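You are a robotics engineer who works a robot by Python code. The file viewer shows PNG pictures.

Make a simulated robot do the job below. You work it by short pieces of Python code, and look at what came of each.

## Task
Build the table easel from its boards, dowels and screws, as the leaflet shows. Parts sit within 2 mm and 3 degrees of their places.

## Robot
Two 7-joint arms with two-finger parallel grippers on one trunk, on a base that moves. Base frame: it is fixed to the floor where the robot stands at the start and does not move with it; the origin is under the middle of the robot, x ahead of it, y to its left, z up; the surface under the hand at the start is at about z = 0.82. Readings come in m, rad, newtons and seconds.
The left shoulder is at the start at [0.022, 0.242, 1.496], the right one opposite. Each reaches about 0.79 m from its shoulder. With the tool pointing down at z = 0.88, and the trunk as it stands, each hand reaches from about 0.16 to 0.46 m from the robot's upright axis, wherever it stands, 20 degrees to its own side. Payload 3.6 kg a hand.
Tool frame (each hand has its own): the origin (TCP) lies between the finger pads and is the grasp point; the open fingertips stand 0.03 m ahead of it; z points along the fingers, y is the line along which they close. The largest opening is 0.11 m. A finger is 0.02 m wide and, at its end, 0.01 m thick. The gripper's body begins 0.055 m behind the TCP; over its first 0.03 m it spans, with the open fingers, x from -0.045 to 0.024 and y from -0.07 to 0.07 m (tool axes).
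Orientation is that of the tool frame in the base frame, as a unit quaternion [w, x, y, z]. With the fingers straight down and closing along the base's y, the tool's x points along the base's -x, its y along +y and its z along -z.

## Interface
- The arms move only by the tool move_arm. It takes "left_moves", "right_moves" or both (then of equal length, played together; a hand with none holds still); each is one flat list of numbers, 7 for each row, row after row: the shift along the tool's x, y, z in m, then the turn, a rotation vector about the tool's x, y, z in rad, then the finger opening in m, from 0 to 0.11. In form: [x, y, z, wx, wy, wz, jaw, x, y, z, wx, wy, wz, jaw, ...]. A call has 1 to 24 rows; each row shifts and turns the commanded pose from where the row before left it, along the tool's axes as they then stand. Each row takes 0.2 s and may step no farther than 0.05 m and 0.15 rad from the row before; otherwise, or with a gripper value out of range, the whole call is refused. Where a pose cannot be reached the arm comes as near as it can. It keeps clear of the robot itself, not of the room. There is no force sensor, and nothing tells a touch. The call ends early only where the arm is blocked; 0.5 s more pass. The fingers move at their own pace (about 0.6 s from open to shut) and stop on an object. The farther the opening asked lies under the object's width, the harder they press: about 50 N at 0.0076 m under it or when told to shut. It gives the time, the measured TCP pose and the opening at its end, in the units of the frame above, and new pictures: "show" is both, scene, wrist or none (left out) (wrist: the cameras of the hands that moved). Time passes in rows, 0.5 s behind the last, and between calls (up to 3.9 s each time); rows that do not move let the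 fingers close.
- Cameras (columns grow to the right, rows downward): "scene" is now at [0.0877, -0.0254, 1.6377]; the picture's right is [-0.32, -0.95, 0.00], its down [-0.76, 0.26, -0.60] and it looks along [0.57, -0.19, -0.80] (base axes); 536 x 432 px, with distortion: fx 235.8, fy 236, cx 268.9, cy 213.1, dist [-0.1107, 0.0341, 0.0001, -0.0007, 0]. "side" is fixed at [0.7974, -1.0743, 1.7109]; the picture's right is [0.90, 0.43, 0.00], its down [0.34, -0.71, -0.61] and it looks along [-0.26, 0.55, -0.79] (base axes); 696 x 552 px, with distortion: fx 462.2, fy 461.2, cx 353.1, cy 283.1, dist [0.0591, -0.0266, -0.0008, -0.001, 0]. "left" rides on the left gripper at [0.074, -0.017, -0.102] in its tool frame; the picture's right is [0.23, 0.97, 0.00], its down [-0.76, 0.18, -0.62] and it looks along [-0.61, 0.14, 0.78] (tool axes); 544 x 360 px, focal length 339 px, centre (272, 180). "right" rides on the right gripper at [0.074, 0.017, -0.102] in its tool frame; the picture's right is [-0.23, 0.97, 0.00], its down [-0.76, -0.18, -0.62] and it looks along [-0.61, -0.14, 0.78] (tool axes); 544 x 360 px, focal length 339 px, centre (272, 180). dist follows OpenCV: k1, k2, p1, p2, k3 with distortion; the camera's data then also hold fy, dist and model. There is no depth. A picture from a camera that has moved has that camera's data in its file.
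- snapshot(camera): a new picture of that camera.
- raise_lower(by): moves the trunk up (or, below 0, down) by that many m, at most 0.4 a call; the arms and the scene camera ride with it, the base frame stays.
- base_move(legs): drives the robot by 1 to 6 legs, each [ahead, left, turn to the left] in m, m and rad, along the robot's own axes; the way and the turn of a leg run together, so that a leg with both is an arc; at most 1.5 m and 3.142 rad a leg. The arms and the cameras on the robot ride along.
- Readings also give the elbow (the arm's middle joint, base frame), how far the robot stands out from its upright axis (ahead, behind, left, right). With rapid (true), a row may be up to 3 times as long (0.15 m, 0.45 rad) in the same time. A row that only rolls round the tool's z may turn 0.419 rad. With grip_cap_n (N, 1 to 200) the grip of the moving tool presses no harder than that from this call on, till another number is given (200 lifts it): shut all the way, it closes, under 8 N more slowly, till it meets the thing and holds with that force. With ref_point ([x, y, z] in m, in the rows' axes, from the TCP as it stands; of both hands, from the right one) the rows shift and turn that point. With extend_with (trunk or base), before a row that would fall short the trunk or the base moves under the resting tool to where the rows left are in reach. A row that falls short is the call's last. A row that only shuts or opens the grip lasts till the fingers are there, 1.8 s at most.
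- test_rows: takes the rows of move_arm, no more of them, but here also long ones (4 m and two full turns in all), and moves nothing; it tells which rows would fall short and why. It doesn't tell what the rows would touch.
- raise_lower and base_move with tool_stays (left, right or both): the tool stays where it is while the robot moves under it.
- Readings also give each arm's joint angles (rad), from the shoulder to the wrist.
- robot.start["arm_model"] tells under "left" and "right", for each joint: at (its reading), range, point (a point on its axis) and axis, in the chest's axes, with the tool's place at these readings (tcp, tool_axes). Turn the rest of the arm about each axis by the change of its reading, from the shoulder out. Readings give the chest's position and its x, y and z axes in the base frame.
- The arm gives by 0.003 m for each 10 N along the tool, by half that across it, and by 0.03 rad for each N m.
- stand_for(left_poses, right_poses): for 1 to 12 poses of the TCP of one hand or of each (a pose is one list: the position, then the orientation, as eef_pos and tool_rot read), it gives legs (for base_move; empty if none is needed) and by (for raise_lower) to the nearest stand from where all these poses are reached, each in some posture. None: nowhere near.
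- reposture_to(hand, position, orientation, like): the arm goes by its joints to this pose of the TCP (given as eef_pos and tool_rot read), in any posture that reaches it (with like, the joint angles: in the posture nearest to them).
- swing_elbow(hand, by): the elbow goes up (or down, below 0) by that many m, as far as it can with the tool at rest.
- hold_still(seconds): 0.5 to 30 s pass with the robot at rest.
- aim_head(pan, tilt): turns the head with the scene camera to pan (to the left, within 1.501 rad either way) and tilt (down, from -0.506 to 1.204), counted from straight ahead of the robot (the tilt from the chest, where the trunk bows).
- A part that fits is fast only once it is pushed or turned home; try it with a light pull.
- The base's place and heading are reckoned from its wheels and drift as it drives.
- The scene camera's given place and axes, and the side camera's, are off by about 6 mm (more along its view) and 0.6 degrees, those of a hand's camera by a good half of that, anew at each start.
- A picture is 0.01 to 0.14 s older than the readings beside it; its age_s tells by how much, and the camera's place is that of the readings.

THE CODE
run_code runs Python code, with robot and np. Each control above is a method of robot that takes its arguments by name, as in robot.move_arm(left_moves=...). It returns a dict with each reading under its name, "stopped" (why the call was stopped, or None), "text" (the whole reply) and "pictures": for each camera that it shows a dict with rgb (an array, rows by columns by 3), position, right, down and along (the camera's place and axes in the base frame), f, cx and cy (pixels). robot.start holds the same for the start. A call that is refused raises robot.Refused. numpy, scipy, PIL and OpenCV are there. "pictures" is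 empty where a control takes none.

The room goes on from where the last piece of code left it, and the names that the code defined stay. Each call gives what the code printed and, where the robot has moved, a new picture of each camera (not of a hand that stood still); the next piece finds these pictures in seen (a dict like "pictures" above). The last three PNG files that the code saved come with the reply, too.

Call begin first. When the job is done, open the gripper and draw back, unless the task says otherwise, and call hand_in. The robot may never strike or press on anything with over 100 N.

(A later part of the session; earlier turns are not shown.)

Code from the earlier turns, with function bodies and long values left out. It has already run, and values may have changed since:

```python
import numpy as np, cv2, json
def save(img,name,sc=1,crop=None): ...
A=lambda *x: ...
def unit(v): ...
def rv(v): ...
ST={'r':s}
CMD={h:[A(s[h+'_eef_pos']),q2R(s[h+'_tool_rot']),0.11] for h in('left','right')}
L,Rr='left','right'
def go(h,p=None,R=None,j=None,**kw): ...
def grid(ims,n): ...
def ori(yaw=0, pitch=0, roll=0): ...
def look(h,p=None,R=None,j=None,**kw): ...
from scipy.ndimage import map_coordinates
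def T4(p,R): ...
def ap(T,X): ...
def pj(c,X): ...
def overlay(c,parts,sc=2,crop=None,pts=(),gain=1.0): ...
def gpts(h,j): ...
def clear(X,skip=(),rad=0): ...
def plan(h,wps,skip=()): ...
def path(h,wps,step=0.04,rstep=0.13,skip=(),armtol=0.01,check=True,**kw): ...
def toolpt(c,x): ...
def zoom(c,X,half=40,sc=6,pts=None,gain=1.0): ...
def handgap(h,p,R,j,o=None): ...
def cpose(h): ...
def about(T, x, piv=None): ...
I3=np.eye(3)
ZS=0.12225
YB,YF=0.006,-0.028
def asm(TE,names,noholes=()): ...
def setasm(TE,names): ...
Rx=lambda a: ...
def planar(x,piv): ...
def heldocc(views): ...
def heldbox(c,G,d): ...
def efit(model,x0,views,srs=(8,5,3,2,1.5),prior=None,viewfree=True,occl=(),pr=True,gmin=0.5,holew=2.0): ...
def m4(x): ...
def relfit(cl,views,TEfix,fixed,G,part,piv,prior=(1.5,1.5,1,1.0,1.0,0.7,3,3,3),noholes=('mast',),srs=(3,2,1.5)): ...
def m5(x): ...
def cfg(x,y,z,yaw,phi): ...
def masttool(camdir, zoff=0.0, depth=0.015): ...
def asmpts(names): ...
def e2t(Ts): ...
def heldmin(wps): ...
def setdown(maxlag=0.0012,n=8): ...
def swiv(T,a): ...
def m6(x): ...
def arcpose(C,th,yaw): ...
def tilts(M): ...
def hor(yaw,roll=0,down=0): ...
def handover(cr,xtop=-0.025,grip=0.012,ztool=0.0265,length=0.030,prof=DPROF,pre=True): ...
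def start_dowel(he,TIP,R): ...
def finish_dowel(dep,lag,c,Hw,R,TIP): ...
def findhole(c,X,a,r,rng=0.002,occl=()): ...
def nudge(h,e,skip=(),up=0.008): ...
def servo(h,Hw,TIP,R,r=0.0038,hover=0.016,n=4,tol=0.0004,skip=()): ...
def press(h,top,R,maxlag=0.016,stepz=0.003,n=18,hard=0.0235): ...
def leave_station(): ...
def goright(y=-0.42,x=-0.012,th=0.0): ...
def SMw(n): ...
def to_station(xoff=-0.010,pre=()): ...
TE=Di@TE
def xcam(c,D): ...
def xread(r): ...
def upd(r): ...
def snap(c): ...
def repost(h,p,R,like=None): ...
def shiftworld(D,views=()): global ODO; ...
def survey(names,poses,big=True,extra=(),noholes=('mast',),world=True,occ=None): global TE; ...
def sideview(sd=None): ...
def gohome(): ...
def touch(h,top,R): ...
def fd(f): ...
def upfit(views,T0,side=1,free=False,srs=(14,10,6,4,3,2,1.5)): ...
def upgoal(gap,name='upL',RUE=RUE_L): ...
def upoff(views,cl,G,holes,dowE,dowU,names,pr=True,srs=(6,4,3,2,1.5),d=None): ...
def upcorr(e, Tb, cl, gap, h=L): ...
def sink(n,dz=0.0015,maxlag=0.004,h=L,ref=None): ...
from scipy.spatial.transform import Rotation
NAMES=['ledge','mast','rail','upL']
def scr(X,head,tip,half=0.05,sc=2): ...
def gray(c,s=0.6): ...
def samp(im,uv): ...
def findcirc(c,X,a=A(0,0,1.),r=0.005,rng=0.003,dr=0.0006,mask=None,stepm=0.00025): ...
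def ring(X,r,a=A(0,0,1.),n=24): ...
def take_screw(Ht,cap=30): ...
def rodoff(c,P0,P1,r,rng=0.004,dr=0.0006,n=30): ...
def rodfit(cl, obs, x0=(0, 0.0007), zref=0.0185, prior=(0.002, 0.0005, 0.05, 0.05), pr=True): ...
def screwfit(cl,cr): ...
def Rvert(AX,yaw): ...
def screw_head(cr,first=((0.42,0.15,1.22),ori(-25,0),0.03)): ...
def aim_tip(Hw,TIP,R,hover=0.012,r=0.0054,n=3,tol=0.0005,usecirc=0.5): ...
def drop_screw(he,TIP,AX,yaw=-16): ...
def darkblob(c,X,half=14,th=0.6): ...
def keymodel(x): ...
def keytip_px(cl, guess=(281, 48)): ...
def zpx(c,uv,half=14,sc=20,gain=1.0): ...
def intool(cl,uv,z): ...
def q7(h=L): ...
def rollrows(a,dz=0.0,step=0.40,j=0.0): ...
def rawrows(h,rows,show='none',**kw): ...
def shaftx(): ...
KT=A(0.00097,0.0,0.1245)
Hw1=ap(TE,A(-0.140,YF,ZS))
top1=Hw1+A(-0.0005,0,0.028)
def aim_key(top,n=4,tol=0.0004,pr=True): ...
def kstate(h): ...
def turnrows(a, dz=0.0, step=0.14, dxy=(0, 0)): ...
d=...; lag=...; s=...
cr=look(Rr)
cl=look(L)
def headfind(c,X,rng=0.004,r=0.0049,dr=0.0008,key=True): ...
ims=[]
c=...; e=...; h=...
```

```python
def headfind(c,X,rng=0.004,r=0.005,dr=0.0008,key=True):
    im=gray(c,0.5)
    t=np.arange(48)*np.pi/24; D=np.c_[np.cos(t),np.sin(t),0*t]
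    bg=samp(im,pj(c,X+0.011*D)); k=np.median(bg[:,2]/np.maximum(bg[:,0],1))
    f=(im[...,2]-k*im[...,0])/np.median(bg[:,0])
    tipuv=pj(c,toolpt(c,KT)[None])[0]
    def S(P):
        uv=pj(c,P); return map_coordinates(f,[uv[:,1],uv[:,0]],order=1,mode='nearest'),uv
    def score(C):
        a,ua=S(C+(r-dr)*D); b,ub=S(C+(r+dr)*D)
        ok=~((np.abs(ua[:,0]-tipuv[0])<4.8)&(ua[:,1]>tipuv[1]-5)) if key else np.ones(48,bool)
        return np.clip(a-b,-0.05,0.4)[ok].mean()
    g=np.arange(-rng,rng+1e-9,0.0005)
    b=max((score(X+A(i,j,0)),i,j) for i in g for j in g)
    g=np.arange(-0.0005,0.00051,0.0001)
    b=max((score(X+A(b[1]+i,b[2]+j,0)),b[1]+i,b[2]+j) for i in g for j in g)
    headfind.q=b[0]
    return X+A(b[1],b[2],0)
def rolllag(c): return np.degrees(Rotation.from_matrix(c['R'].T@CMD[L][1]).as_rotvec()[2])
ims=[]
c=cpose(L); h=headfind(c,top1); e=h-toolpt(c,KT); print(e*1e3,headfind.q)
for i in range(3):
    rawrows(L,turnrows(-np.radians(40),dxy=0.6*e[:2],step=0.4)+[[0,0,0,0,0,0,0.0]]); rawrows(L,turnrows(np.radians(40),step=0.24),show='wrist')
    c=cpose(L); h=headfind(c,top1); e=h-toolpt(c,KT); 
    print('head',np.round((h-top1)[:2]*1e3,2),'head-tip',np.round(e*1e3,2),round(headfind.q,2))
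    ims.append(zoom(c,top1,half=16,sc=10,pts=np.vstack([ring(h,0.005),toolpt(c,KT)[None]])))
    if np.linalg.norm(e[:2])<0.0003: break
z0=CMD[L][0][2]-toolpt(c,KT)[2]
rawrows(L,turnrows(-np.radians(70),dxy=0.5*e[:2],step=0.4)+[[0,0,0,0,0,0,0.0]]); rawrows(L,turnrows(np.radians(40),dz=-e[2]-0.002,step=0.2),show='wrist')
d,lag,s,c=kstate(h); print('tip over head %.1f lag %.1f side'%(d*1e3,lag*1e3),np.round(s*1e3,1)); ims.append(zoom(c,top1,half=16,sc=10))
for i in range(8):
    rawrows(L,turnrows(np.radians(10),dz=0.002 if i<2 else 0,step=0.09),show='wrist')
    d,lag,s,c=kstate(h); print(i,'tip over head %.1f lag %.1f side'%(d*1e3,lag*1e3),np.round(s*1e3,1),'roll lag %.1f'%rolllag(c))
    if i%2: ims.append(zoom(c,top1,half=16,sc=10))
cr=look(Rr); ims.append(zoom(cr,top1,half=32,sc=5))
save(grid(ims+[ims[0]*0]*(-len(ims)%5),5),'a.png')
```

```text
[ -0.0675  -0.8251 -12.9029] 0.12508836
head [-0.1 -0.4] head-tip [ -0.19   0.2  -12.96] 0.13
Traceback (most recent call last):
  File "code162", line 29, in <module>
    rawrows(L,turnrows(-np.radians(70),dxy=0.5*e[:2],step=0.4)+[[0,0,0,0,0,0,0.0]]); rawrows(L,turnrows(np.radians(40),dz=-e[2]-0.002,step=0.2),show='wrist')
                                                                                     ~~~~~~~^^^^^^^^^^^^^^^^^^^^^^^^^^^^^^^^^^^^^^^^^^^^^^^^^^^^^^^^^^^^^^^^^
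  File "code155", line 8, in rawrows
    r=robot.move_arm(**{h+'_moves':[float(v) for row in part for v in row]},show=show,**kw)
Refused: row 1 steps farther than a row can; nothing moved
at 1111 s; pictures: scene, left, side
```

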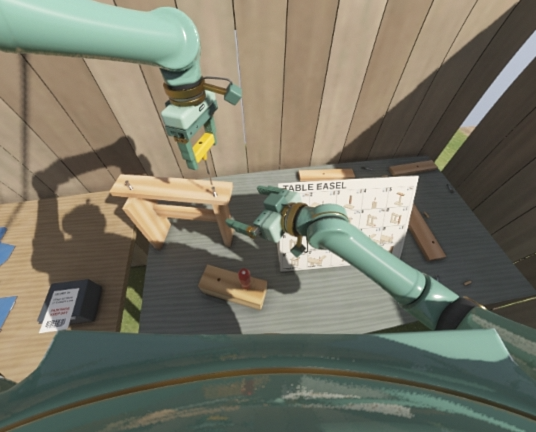

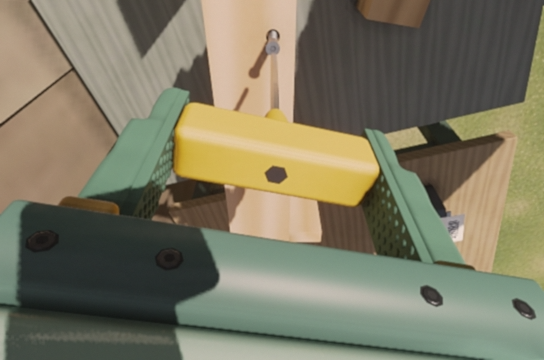

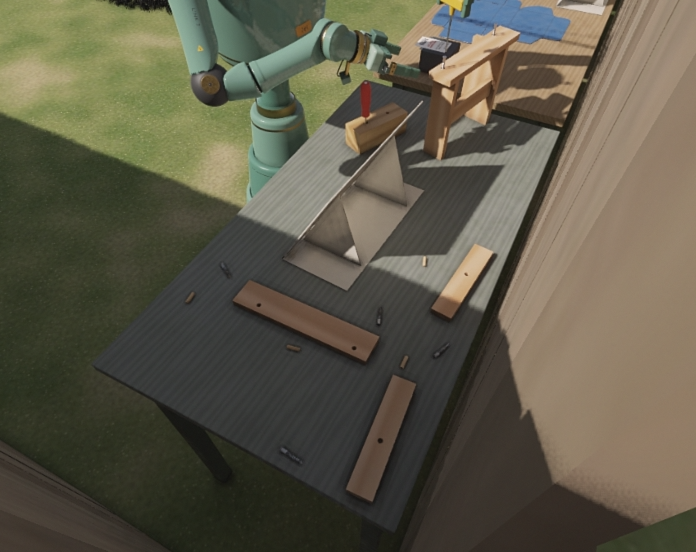

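```python
rawrows(L,turnrows(np.radians(40),dz=-e[2]-0.002,step=0.14),show='wrist')
d,lag,s,c=kstate(h); print('tip over head %.1f lag %.1f side'%(d*1e3,lag*1e3),np.round(s*1e3,1)); ims.append(zoom(c,top1,half=16,sc=10))
for i in range(8):
    rawrows(L,turnrows(np.radians(10),dz=0.002 if i<2 else 0,step=0.09),show='wrist')
    d,lag,s,c=kstate(h); print(i,'tip over head %.1f lag %.1f side'%(d*1e3,lag*1e3),np.round(s*1e3,1),'roll lag %.1f'%rolllag(c))
    if i%2: ims.append(zoom(c,top1,half=16,sc=10))
cr=look(Rr); ims.append(zoom(cr,top1,half=32,sc=5))
save(grid(ims+[ims[0]*0]*(-len(ims)%4),4),'a.png')
```

```text
tip over head 2.2 lag 0.2 side [0.2 1.5]
0 tip over head 0.2 lag 0.2 side [0.1 1.6] roll lag 0.5
1 tip over head -0.3 lag 1.7 side [1.4 0.8] roll lag 0.5
2 tip over head -0.1 lag 1.9 side [0.5 0.6] roll lag 0.2
3 tip over head -0.4 lag 1.6 side [0.4 1.2] roll lag 0.4
4 tip over head -0.9 lag 1.1 side [0.4 0.9] roll lag 0.2
5 tip over head -2.4 lag -0.4 side [-0.8  0.2] roll lag 0.5
6 tip over head -1.7 lag 0.3 side [-1.  -0.4] roll lag 0.4
7 tip over head -1.7 lag 0.3 side [0.5 0.3] roll lag 0.5
at 1120 s; pictures: scene, left, side, a.png
```

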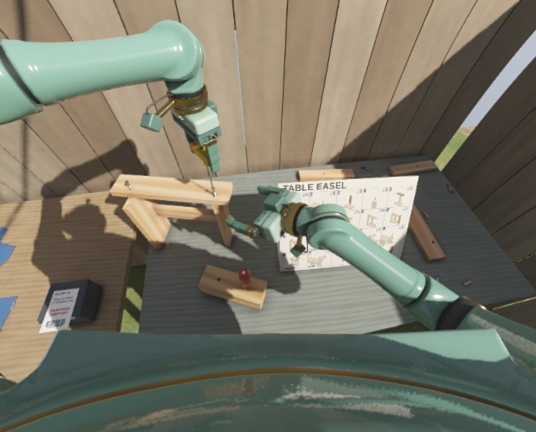

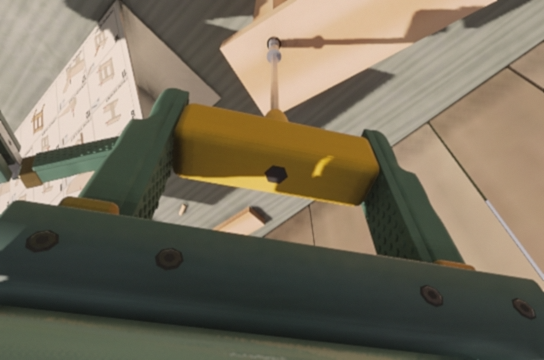

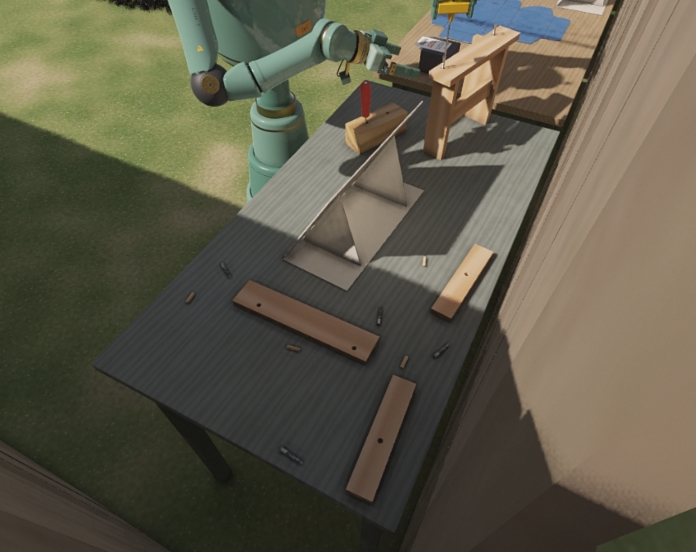

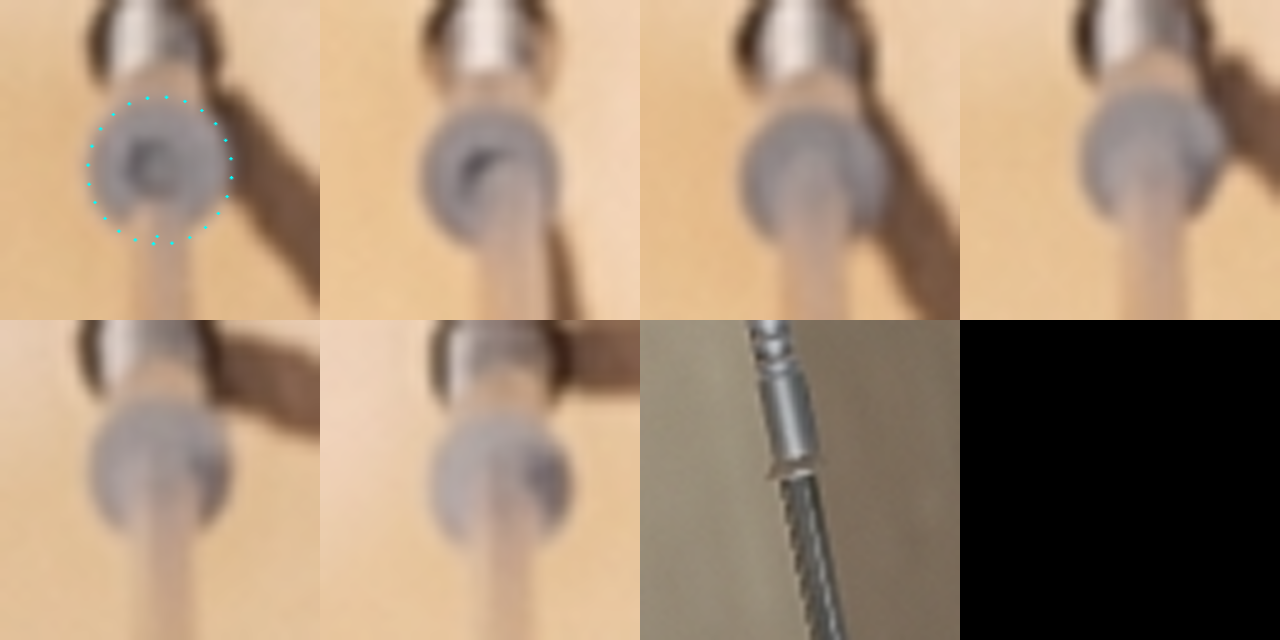

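```python
for i in range(3):
    rawrows(L,turnrows(0.02,dz=0.0015),show='wrist')
    d,lag,s,c=kstate(h); print('tip over head %.1f lag %.1f side'%(d*1e3,lag*1e3),np.round(s*1e3,1))
    if lag>0.0028: break
cr0=look(Rr)
while q7()>-2.1:
    rawrows(L,turnrows(np.radians(30),dz=0.00025,step=0.14),show='wrist')
    d,lag,s,c=kstate(h); print('tip over head %.1f lag %.1f side'%(d*1e3,lag*1e3),np.round(s*1e3,1),'roll lag %.1f'%rolllag(c),np.round(ST['r']['left_joint angles'],2),ST['r']['left_width'])
    if abs(rolllag(c))>3 or np.linalg.norm(s)>0.004: break
cr=look(Rr)
save(grid([zoom(k,top1-A(0,0,0.015),half=45,sc=6) for k in (cr0,cr)],2),'a.png')
```

```text
tip over head -2.0 lag 1.5 side [ 1.  -0.3]
tip over head -2.2 lag 2.8 side [0.5 0.9]
tip over head -3.0 lag 2.3 side [0.6 0.2] roll lag 0.7 [ 1.66  0.53 -1.62  1.55  2.22 -1.88  0.2 ] 0.0752
tip over head -3.3 lag 2.2 side [1.1 0. ] roll lag 0.8 [ 1.59  0.53 -1.53  1.55  2.21 -1.97 -0.28] 0.0752
tip over head -4.0 lag 1.7 side [ 1.4 -0.4] roll lag 0.5 [ 1.52  0.53 -1.43  1.55  2.2  -2.05 -0.77] 0.0752
tip over head -4.2 lag 1.8 side [ 1.3 -0.4] roll lag 0.5 [ 1.46  0.52 -1.34  1.55  2.2  -2.15 -1.24] 0.0752
tip over head -4.8 lag 1.4 side [ 1.5 -1. ] roll lag 0.6 [ 1.4   0.51 -1.25  1.55  2.19 -2.24 -1.71] 0.0752
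tip over head -4.6 lag 1.9 side [ 0.3 -0.8] roll lag 0.7 [ 1.34  0.49 -1.16  1.56  2.2  -2.35 -2.18] 0.0752
at 1129 s; pictures: scene, left, side, a.png
```

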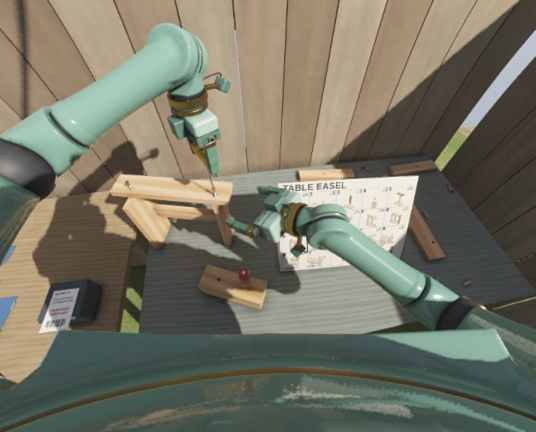

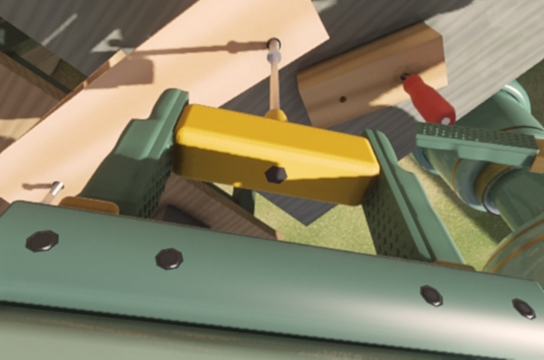

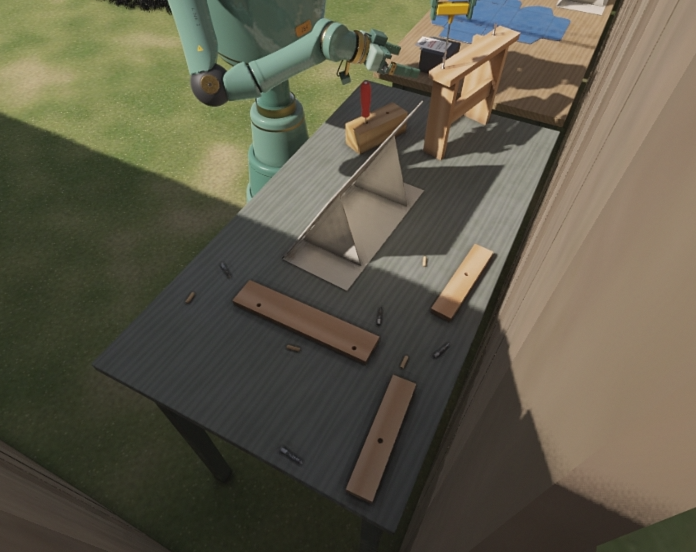

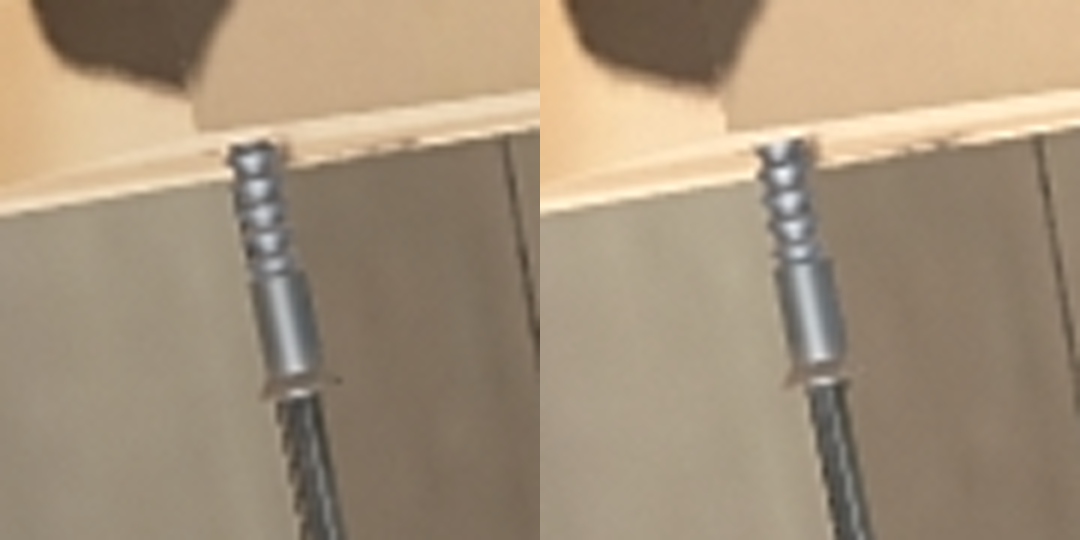

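```python
SOCK=0.0023
KS={'tipz':toolpt(c,KT)[2],'xy':h[:2].copy(),'z0':z0,'surf':Hw1[2]}
def kread():
    c=cpose(L); t=toolpt(c,KT)
    return t,t[2]-(CMD[L][0][2]-KS['z0']),c
def framemove(ref,box):
    c=snap('right'); u0,v0,u1,v1=box
    g0=cv2.cvtColor(ref['rgb'],cv2.COLOR_RGB2GRAY).astype(np.float32); g1=cv2.cvtColor(c['rgb'],cv2.COLOR_RGB2GRAY).astype(np.float32)
    m=cv2.matchTemplate(g1[max(v0-10,0):v1+10,u0-25:u1+25],g0[v0:v1,u0:u1],cv2.TM_CCOEFF_NORMED)
    j,i=np.unravel_index(m.argmax(),m.shape); return i-25,j-(v0-max(v0-10,0)),round(float(m.max()),2)
def stroke(back=300,pushlag=0.0028,maxroll=1.6,stop=None,pr=True,seg=60,mon=None):
    # out of the socket
    t,lag,c=kread(); headz=KS['tipz']+SOCK
    rawrows(L,turnrows(-np.radians(1.0+max(rolllag(c),0)),dz=-max(lag-0.001,0)))
    up=(headz+0.012)-(CMD[L][0][2]-KS['z0'])
    rawrows(L,[[0,0,-up/2,0,0,0,0.0]]*2+[[0,0,0,0,0,0,0.0]]+turnrows(-np.radians(back+32),step=0.4)+[[0,0,0,0,0,0,0.0]]+turnrows(np.radians(16),step=0.14),show='wrist')
    X=A(*KS['xy'],headz)
    for k in range(3):
        c=cpose(L); hh=headfind(c,X); e=hh-toolpt(c,KT)
        if np.linalg.norm(e[:2])<0.0009 or k==2: break
        rawrows(L,turnrows(-np.radians(16),dxy=0.8*e[:2])+[[0,0,0,0,0,0,0.0]]+turnrows(np.radians(16)),show='wrist')
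    stroke.im=zoom(c,X,half=16,sc=8,pts=np.vstack([ring(hh,0.005),toolpt(c,KT)[None]]))
    msg='head %.1f above; off %s q %.2f'%((headz-KS['surf'])*1e3,np.round(e[:2]*1e3,1),headfind.q)
    if headfind.q<0.04 or np.linalg.norm(e[:2])>0.0015: print(msg); raise RuntimeError('head not found')
    KS['xy']=hh[:2].copy()
    dn=(CMD[L][0][2]-KS['z0'])-headz
    rows=turnrows(np.radians(4),dz=(dn-0.001)/2,dxy=0.7*e[:2])+turnrows(np.radians(4),dz=(dn-0.001)/2)+turnrows(np.radians(8),dz=0.003,step=0.05)+turnrows(np.radians(24),dz=SOCK+pushlag-0.002,step=0.08)
    rawrows(L,rows,show='wrist'); done=24
    t,lag,c=kread(); log=[(round((t[2]-headz)*1e3,1),round(lag*1e3,1),round(rolllag(c),1))]
    res='ok'
    while done<back-1:
        a=min(seg,back-done) if done>24 else min(36,seg)
        eng=t[2]-headz<-0.0013-0.003*(done-24)/360*0.5
        feed=0.003*a/360+np.clip(0.5*(pushlag-lag),-0.001,0.001) if eng else 0
        rawrows(L,turnrows(np.radians(a),dz=feed,step=0.2 if abs(feed)<0.002 else 0.14),show='wrist'); done+=a
        t,lag,c=kread(); log.append((round((t[2]-headz)*1e3,1),round(lag*1e3,1),round(rolllag(c),1)))
        if rolllag(c)>maxroll: res='torque'; break
        if np.linalg.norm(t[:2]-KS['xy'])>0.004: res='side'; break
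        if stop is not None and t[2]+SOCK-KS['surf']<stop: res='stop'; break
    eng=t[2]-headz<-0.0015
    if eng: KS['tipz']=t[2]
    else: res='missed'
    fm=mon() if mon else ''
    if pr: print(msg,'| (tip,lag,roll)',' '.join('%.1f/%.1f/%.1f'%l for l in log),'|',res,'q7 %.2f'%q7(),'w',ST['r']['left_width'],fm)
    return res
ref_r=look(Rr)
mon=lambda: framemove(ref_r,(385,12,440,52))
ims=[]
for i in range(3):
    res=stroke(mon=mon); ims.append(stroke.im)
    if res!='ok': break
cr=look(Rr); ims.append(zoom(cr,top1-A(0,0,0.015),half=32,sc=4))
save(grid(ims,len(ims)),'a.png')
```

```text
head 26.0 above; off [ 0.7 -0.1] q 0.11 | (tip,lag,roll) -2.5/2.6/0.7 -2.6/2.9/0.3 -3.3/2.7/0.5 -4.0/2.5/0.5 -3.5/3.7/0.6 -4.9/2.3/0.7 | ok q7 -2.18 w 0.0752 (np.int64(0), np.int64(0), 0.99)
head 23.4 above; off [0.7 0.4] q 0.11 | (tip,lag,roll) -1.7/3.4/0.6 -1.2/3.9/0.9 -3.6/1.5/1.0 -3.0/3.2/1.0 -5.0/1.6/0.9 -4.9/2.7/0.6 | ok q7 -2.19 w 0.0752 (np.int64(0), np.int64(0), 0.99)
head 20.8 above; off [0.2 0.7] q 0.11 | (tip,lag,roll) -2.0/3.1/0.4 -2.2/3.0/0.6 -2.8/2.9/1.1 -3.4/2.6/0.9 -4.9/1.8/0.9 -4.4/3.3/0.8 | ok q7 -2.14 w 0.0752 (np.int64(0), np.int64(0), 0.99)
at 1177 s; pictures: scene, left, side, a.png
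```

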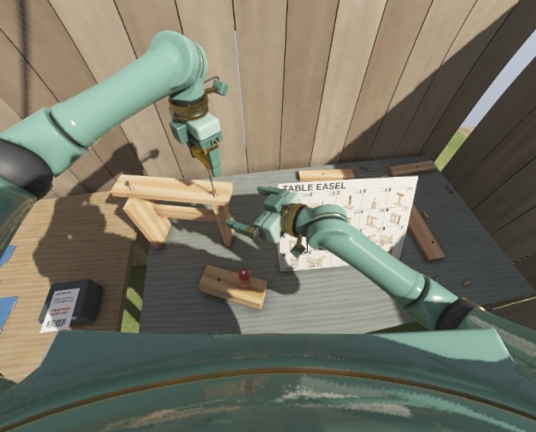

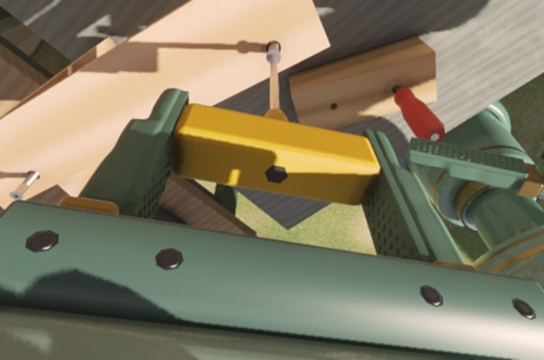

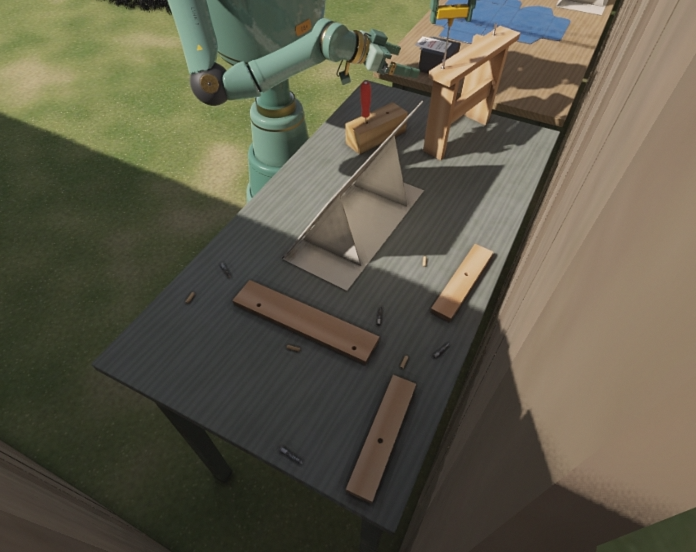

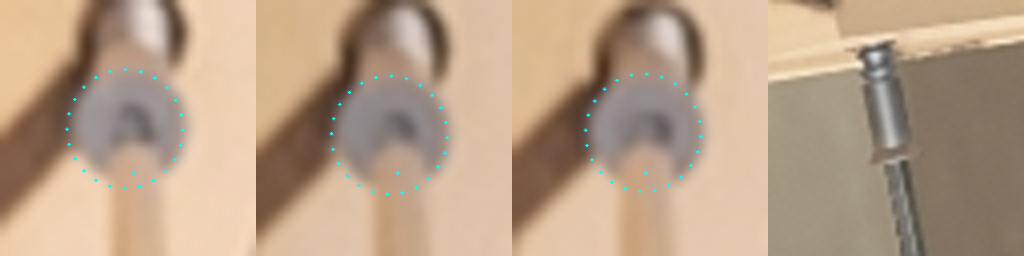

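```python
ims=[]
for i in range(7):
    res=stroke(mon=mon,stop=0.0025,maxroll=1.8); ims.append(stroke.im)
    fm=mon()
    if res!='ok' or abs(fm[0])>2 or KS['tipz']+SOCK-KS['surf']<0.004: break
cr=look(Rr); ims.append(zoom(cr,Hw1,half=32,sc=4))
save(grid(ims+[ims[0]*0]*(-len(ims)%4),4),'a.png')
print((KS['tipz']+SOCK-KS['surf'])*1e3)
```

```text
head 18.7 above; off [ 0.5 -0.3] q 0.12 | (tip,lag,roll) -2.8/2.3/0.8 -2.7/3.0/0.9 -3.9/2.2/1.0 -3.4/3.5/0.7 -4.8/2.2/1.0 -4.8/3.0/1.1 | ok q7 -2.12 w 0.0752 (np.int64(0), np.int64(0), 0.95)
head 16.2 above; off [-0.3 -0.3] q 0.12 | (tip,lag,roll) -3.0/2.1/0.7 -3.5/2.2/0.4 -2.5/4.0/0.8 -3.9/2.6/0.8 -4.0/3.1/1.0 -4.6/2.8/0.7 | ok q7 -2.10 w 0.0752 (np.int64(-4), np.int64(1), 0.93)
13.9271710191462
at 1211 s; pictures: scene, left, side, a.png
```

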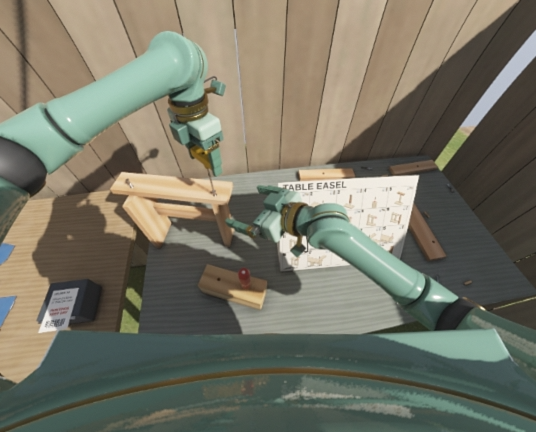

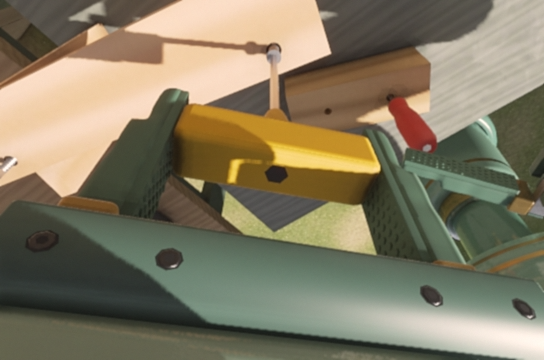

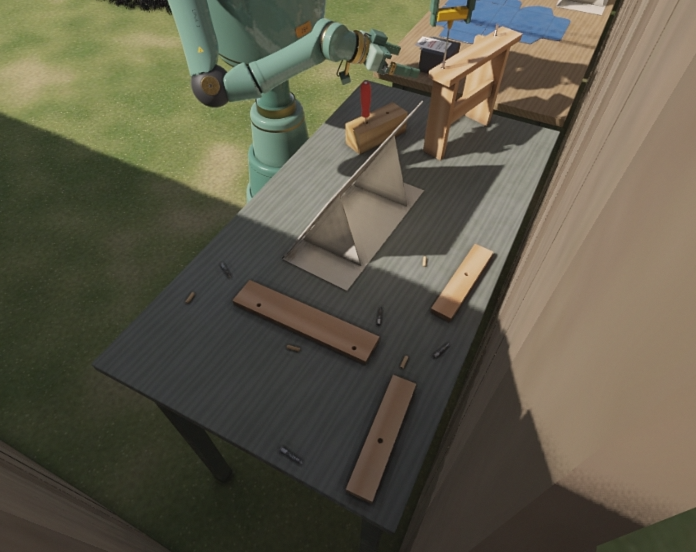

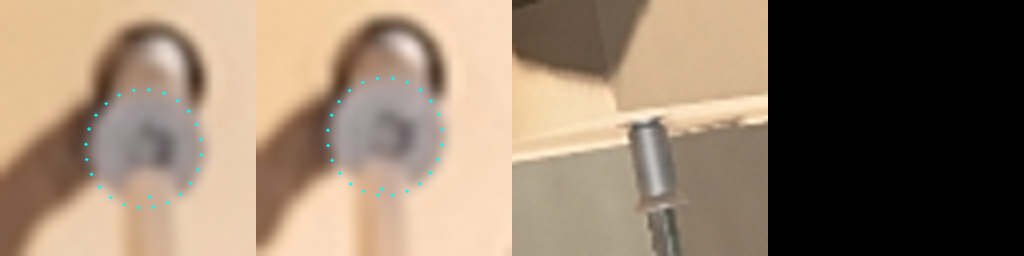

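```python
def key_out(up=0.014):
    t,lag,c=kread(); headz=KS['tipz']+SOCK
    rawrows(L,turnrows(-np.radians(1.0+max(rolllag(c),0)),dz=-max(lag-0.001,0)))
    u=(headz+up)-(CMD[L][0][2]-KS['z0'])
    n=int(np.ceil(u/0.008)); rawrows(L,[[0,0,-u/n,0,0,0,0.0]]*n)
def refit(views,names=None,occ=None,big=True):
    global TE
    names=names or NAMES
    for c in views:
        if c['h']==L and occ: c['occ']=[heldbox(c,*o) for o in occ]
    def m(x): return asm(planar(x,TE[:3,3])@TE,names,('mast',))
    if big:
        x=efit(m,np.zeros(3),views,srs=(14,10,6,4,3),prior=(15,15,60),viewfree=False,pr=False)
        print('frame moved',np.round(x,1)); TE=planar(x,TE[:3,3])@TE
    def m2_(x): return asm(about(TE,x),names,('mast',))
    x=efit(m2_,np.zeros(6),views,srs=(3,2,1.5),prior=(2,2,0.4,2,2,6)); TE=about(TE,x); setasm(TE,names)
    save(grid([overlay(v,asm(TE,names,('mast',)),sc=1,crop=(0,0,544,270)) for v in views],len(views)),'s.png')
GK=(T4(A(0.0006,0.0006,0.0055),I3),A(0.021,0.076,0.021))
Rend=CMD[L][1].copy(); pend=CMD[L][0].copy()
key_out(0.05)
rawrows(L,turnrows(-np.radians(240),step=0.4))
V=[look(L,(0.57,0.17,1.30),ori(-16,0)),look(L,(0.59,0.28,1.30),ori(-16,0)),look(Rr)]
refit(V,occ=[GK]); print(TE)
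yE=np.degrees(np.arctan2(TE[1,1],TE[0,1])); print(yE)
def railgrip(pitch=60,zt=1.012,deep=0.032):
    R=ori(yE,pitch); tip=ap(TE,A(0,-0.045+deep,ZS)); tip[2]=zt
    return tip-0.03*R[:,2],R
pg,Rg=railgrip()
wpsR=[((0.37,0.06,1.12),ori(20,60),0.06),(pg-0.07*Rg[:,2]+A(0,0,0.01),Rg),(pg-0.06*Rg[:,2],Rg),(pg,Rg)]
plan(Rr,wpsR)
```

```text
frame moved [  1.9  -0.7 -23.1]
fit n 421 med px 0.12 in 0.91 x [ 0.21  0.2  -0.57  1.49 -0.89  0.12] sd [0.44 0.42 0.31 1.18 1.75 1.12]
[[ 0.0002  0.9526 -0.3041  0.5611]
 [-0.0009 -0.3041 -0.9526  0.2354]
 [-1.      0.0004  0.0008  0.9433]
 [ 0.      0.      0.      1.    ]]
-17.703028009407127
hand {'rail': 0.021, 'upL': 0.021} arm {} q [ 0.84 -0.38 -1.64  0.83  0.28 -1.6   2.24] False | right hand would fall short: row 4 (row 4: the arm would meet the robot's body; short by 0.05 m and 0.0 rad; the last pose is in reach with the trunk moved by -0.15 m; with extend_with the robot looks for a place from which the rows are in reach)
at 1220 s; pictures: scene, left, side, s.png
```

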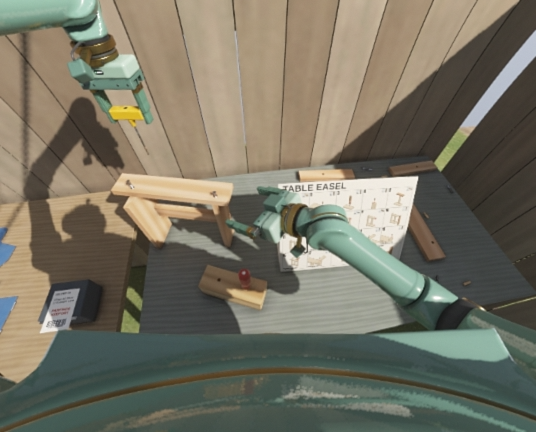

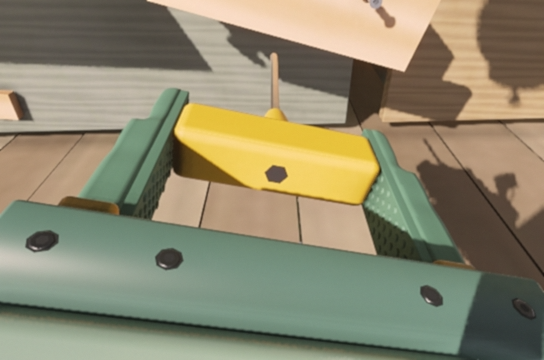

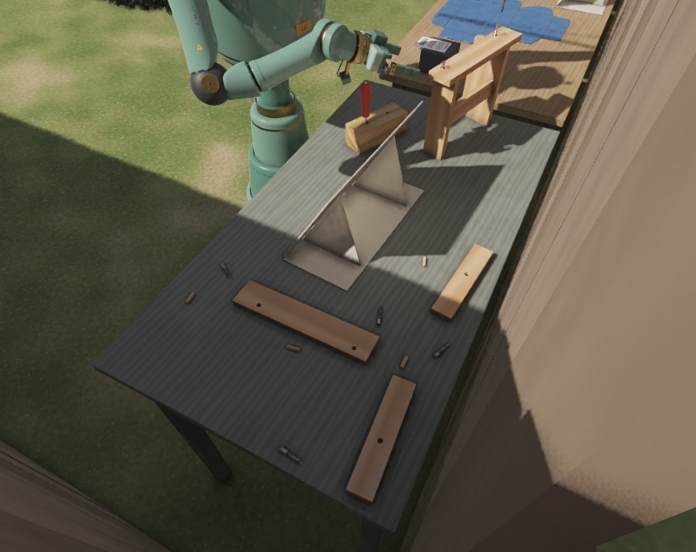

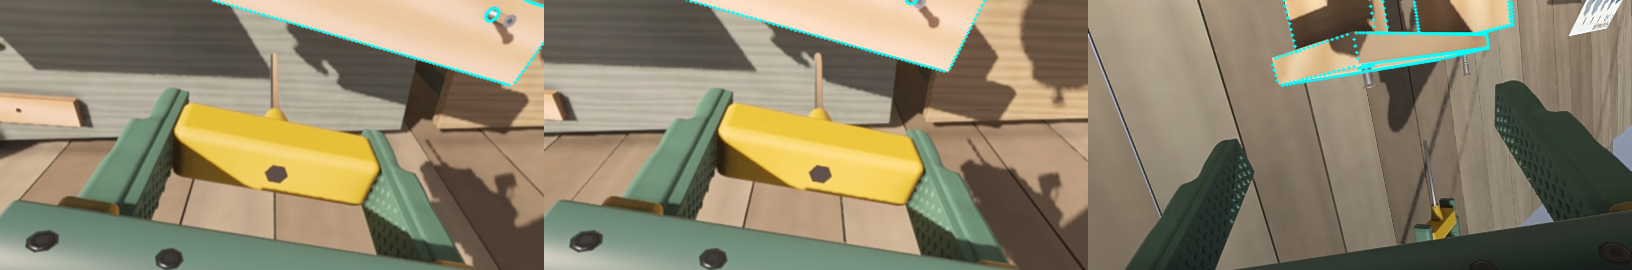

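```python
def endgrip(pitch=66,inn=0.030,xE=-0.129):
    R=ori(yE+90,pitch); tip=ap(TE,A(xE,-0.011,ZS+0.036-inn))
    return tip-0.03*R[:,2]-0.0*R[:,1],R
pg,Rg=endgrip(); print(pg)
hz=unit(A(Rg[0,2],Rg[1,2],0))
wpsR=[((0.41,0.0,1.14),ori(60,66),0.10),(pg-0.045*hz+A(0,0,0.02),Rg),(pg-0.04*hz,Rg),(pg,Rg)]
plan(Rr,wpsR)
Hw1=ap(TE,A(-0.140,YF,ZS))
print([round(handgap(Rr,pg,Rg,0.07,o=(Hw1+A(0,0,0.1215),ori(y,0),0.076)),3) for y in range(0,360,30)])
```

```text
[0.5033 0.0905 1.0846]
hand {'leaflet': 0.003, 'rail': 0.016, 'upL': 0.016} arm {'leaflet': 0.034} q [ 0.85  0.11 -1.1   1.06  2.   -0.8  -0.98] True | every row is in reach
[np.float64(0.03), np.float64(0.036), np.float64(0.05), np.float64(0.046), np.float64(0.032), np.float64(0.03), np.float64(0.03), np.float64(0.036), np.float64(0.05), np.float64(0.046), np.float64(0.032), np.float64(0.03)]
at 1220 s; pictures: scene, side
```

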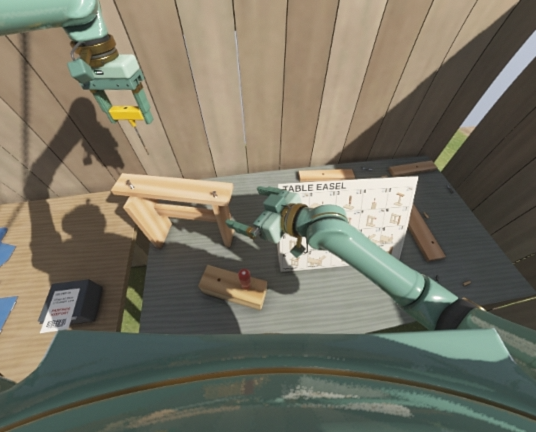

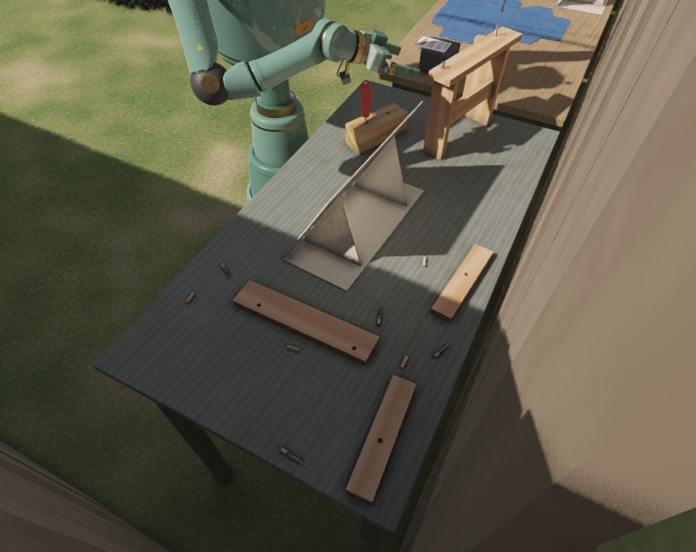

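```python
for pit in (50,56,62,66):
    pg,Rg=endgrip(pit,inn=0.034,xE=-0.127)
    G=gpts(Rr,0.10)@Rg.T+pg
    print(pit,{k:round(v,3) for k,v in clear(G,rad=0).items() if v<0.04},'gapL',round(min(handgap(Rr,pg,Rg,0.07,o=(Hw1+A(0,0,0.1215),ori(y,0),0.076)) for y in range(0,360,30)),3))
    plan(Rr,[((0.43,0.04,1.15),ori(60,pit),0.10),(pg+A(0,0,0.055),Rg),(pg,Rg)])
```

```text
50 {'leaflet': 0.027, 'rail': 0.016, 'upL': 0.016} gapL 0.012
hand {'leaflet': 0.027, 'rail': 0.016, 'upL': 0.016} arm {} q [ 0.89  0.03 -1.03  1.09  1.59 -1.07 -0.5 ] True | every row is in reach
56 {'leaflet': 0.018, 'rail': 0.016, 'upL': 0.016} gapL 0.018
hand {'leaflet': 0.018, 'rail': 0.016, 'upL': 0.016} arm {'leaflet': 0.058} q [ 0.87  0.06 -1.04  1.08  1.69 -0.96 -0.65] True | every row is in reach
62 {'leaflet': 0.008, 'rail': 0.016, 'upL': 0.016} gapL 0.024
hand {'leaflet': 0.008, 'rail': 0.016, 'upL': 0.016} arm {'leaflet': 0.042} q [ 0.84  0.08 -1.05  1.06  1.84 -0.87 -0.84] True | every row is in reach
66 {'leaflet': 0.002, 'rail': 0.016, 'upL': 0.016} gapL 0.03
hand {'leaflet': 0.002, 'rail': 0.016, 'upL': 0.016} arm {'leaflet': 0.032} q [ 0.83  0.08 -1.05  1.04  1.96 -0.83 -0.98] True | every row is in reach
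at 1220 s; pictures: scene, side
```

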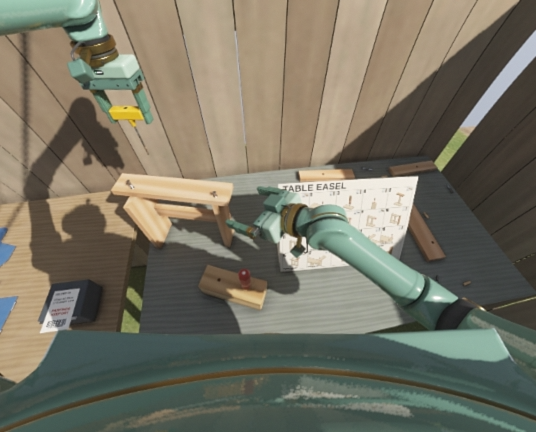

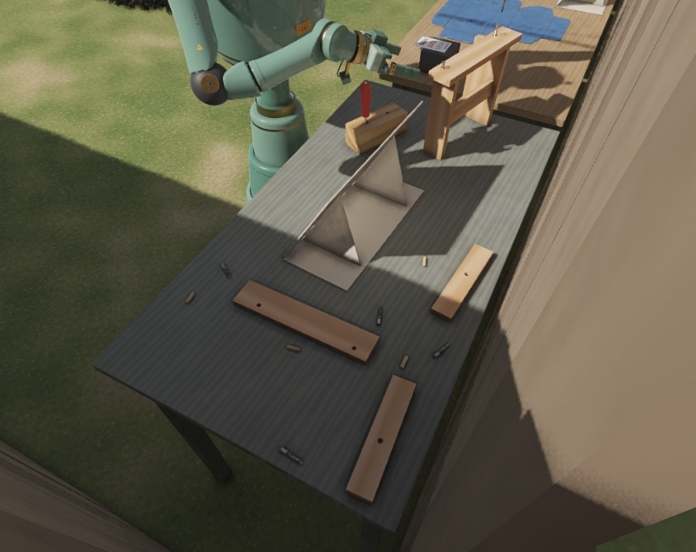

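```python
pg,Rg=endgrip(57,inn=0.031,xE=-0.126)
path(Rr,[((0.43,0.04,1.15),ori(60,57),0.10),(pg+A(0,0,0.05),Rg),(pg+A(0,0,0.02),Rg)],quiet=True)
c=look(Rr)
def seenTE(c):
    def m(x): return asm(about(TE,np.r_[x[:3],0,0,x[3]]),NAMES,('mast',))
    x=efit(m,np.zeros(4),[c],srs=(6,4,3,2,1.5),prior=(2,2,1,8),viewfree=False)
    return about(TE,np.r_[x[:3],0,0,x[3]])
Ts=seenTE(c); Xg=A(-0.131,-0.011,ZS+0.02)
dd=ap(Ts,Xg)-ap(TE,Xg); print('seen shift',dd*1e3)
off=(c['R'].T@(ap(Ts,Xg)-c['P']))[1]; print('lateral off mm',off*1e3)
c=look(Rr,CMD[Rr][0]-A(0,0,0.02)+c['R'][:,1]*off,step=0.01)
Ts=seenTE(c); off=(c['R'].T@(ap(Ts,Xg)-c['P']))[1]; print('lateral off mm',off*1e3,'yaw err deg',np.degrees((c['R'].T@Ts[:3,2])[1]))
save(overlay(c,asm(Ts,NAMES,('mast',)),sc=2),'a.png')
```

```text
fit n 66 med px 0.08 in 0.95 x [ 0.79 -0.95 -0.77  0.34] sd [0.19 0.29 0.08 1.26]
seen shift [ 0.8305 -0.9643 -0.7652]
lateral off mm 1.5228711088774025
fit n 91 med px 0.1 in 0.97 x [ 1.35 -0.77 -1.63  0.91] sd [0.13 0.26 0.06 0.83]
lateral off mm -1.3763512914851974 yaw err deg -0.10138821670961735
at 1224 s; pictures: scene, right, side, a.png
```

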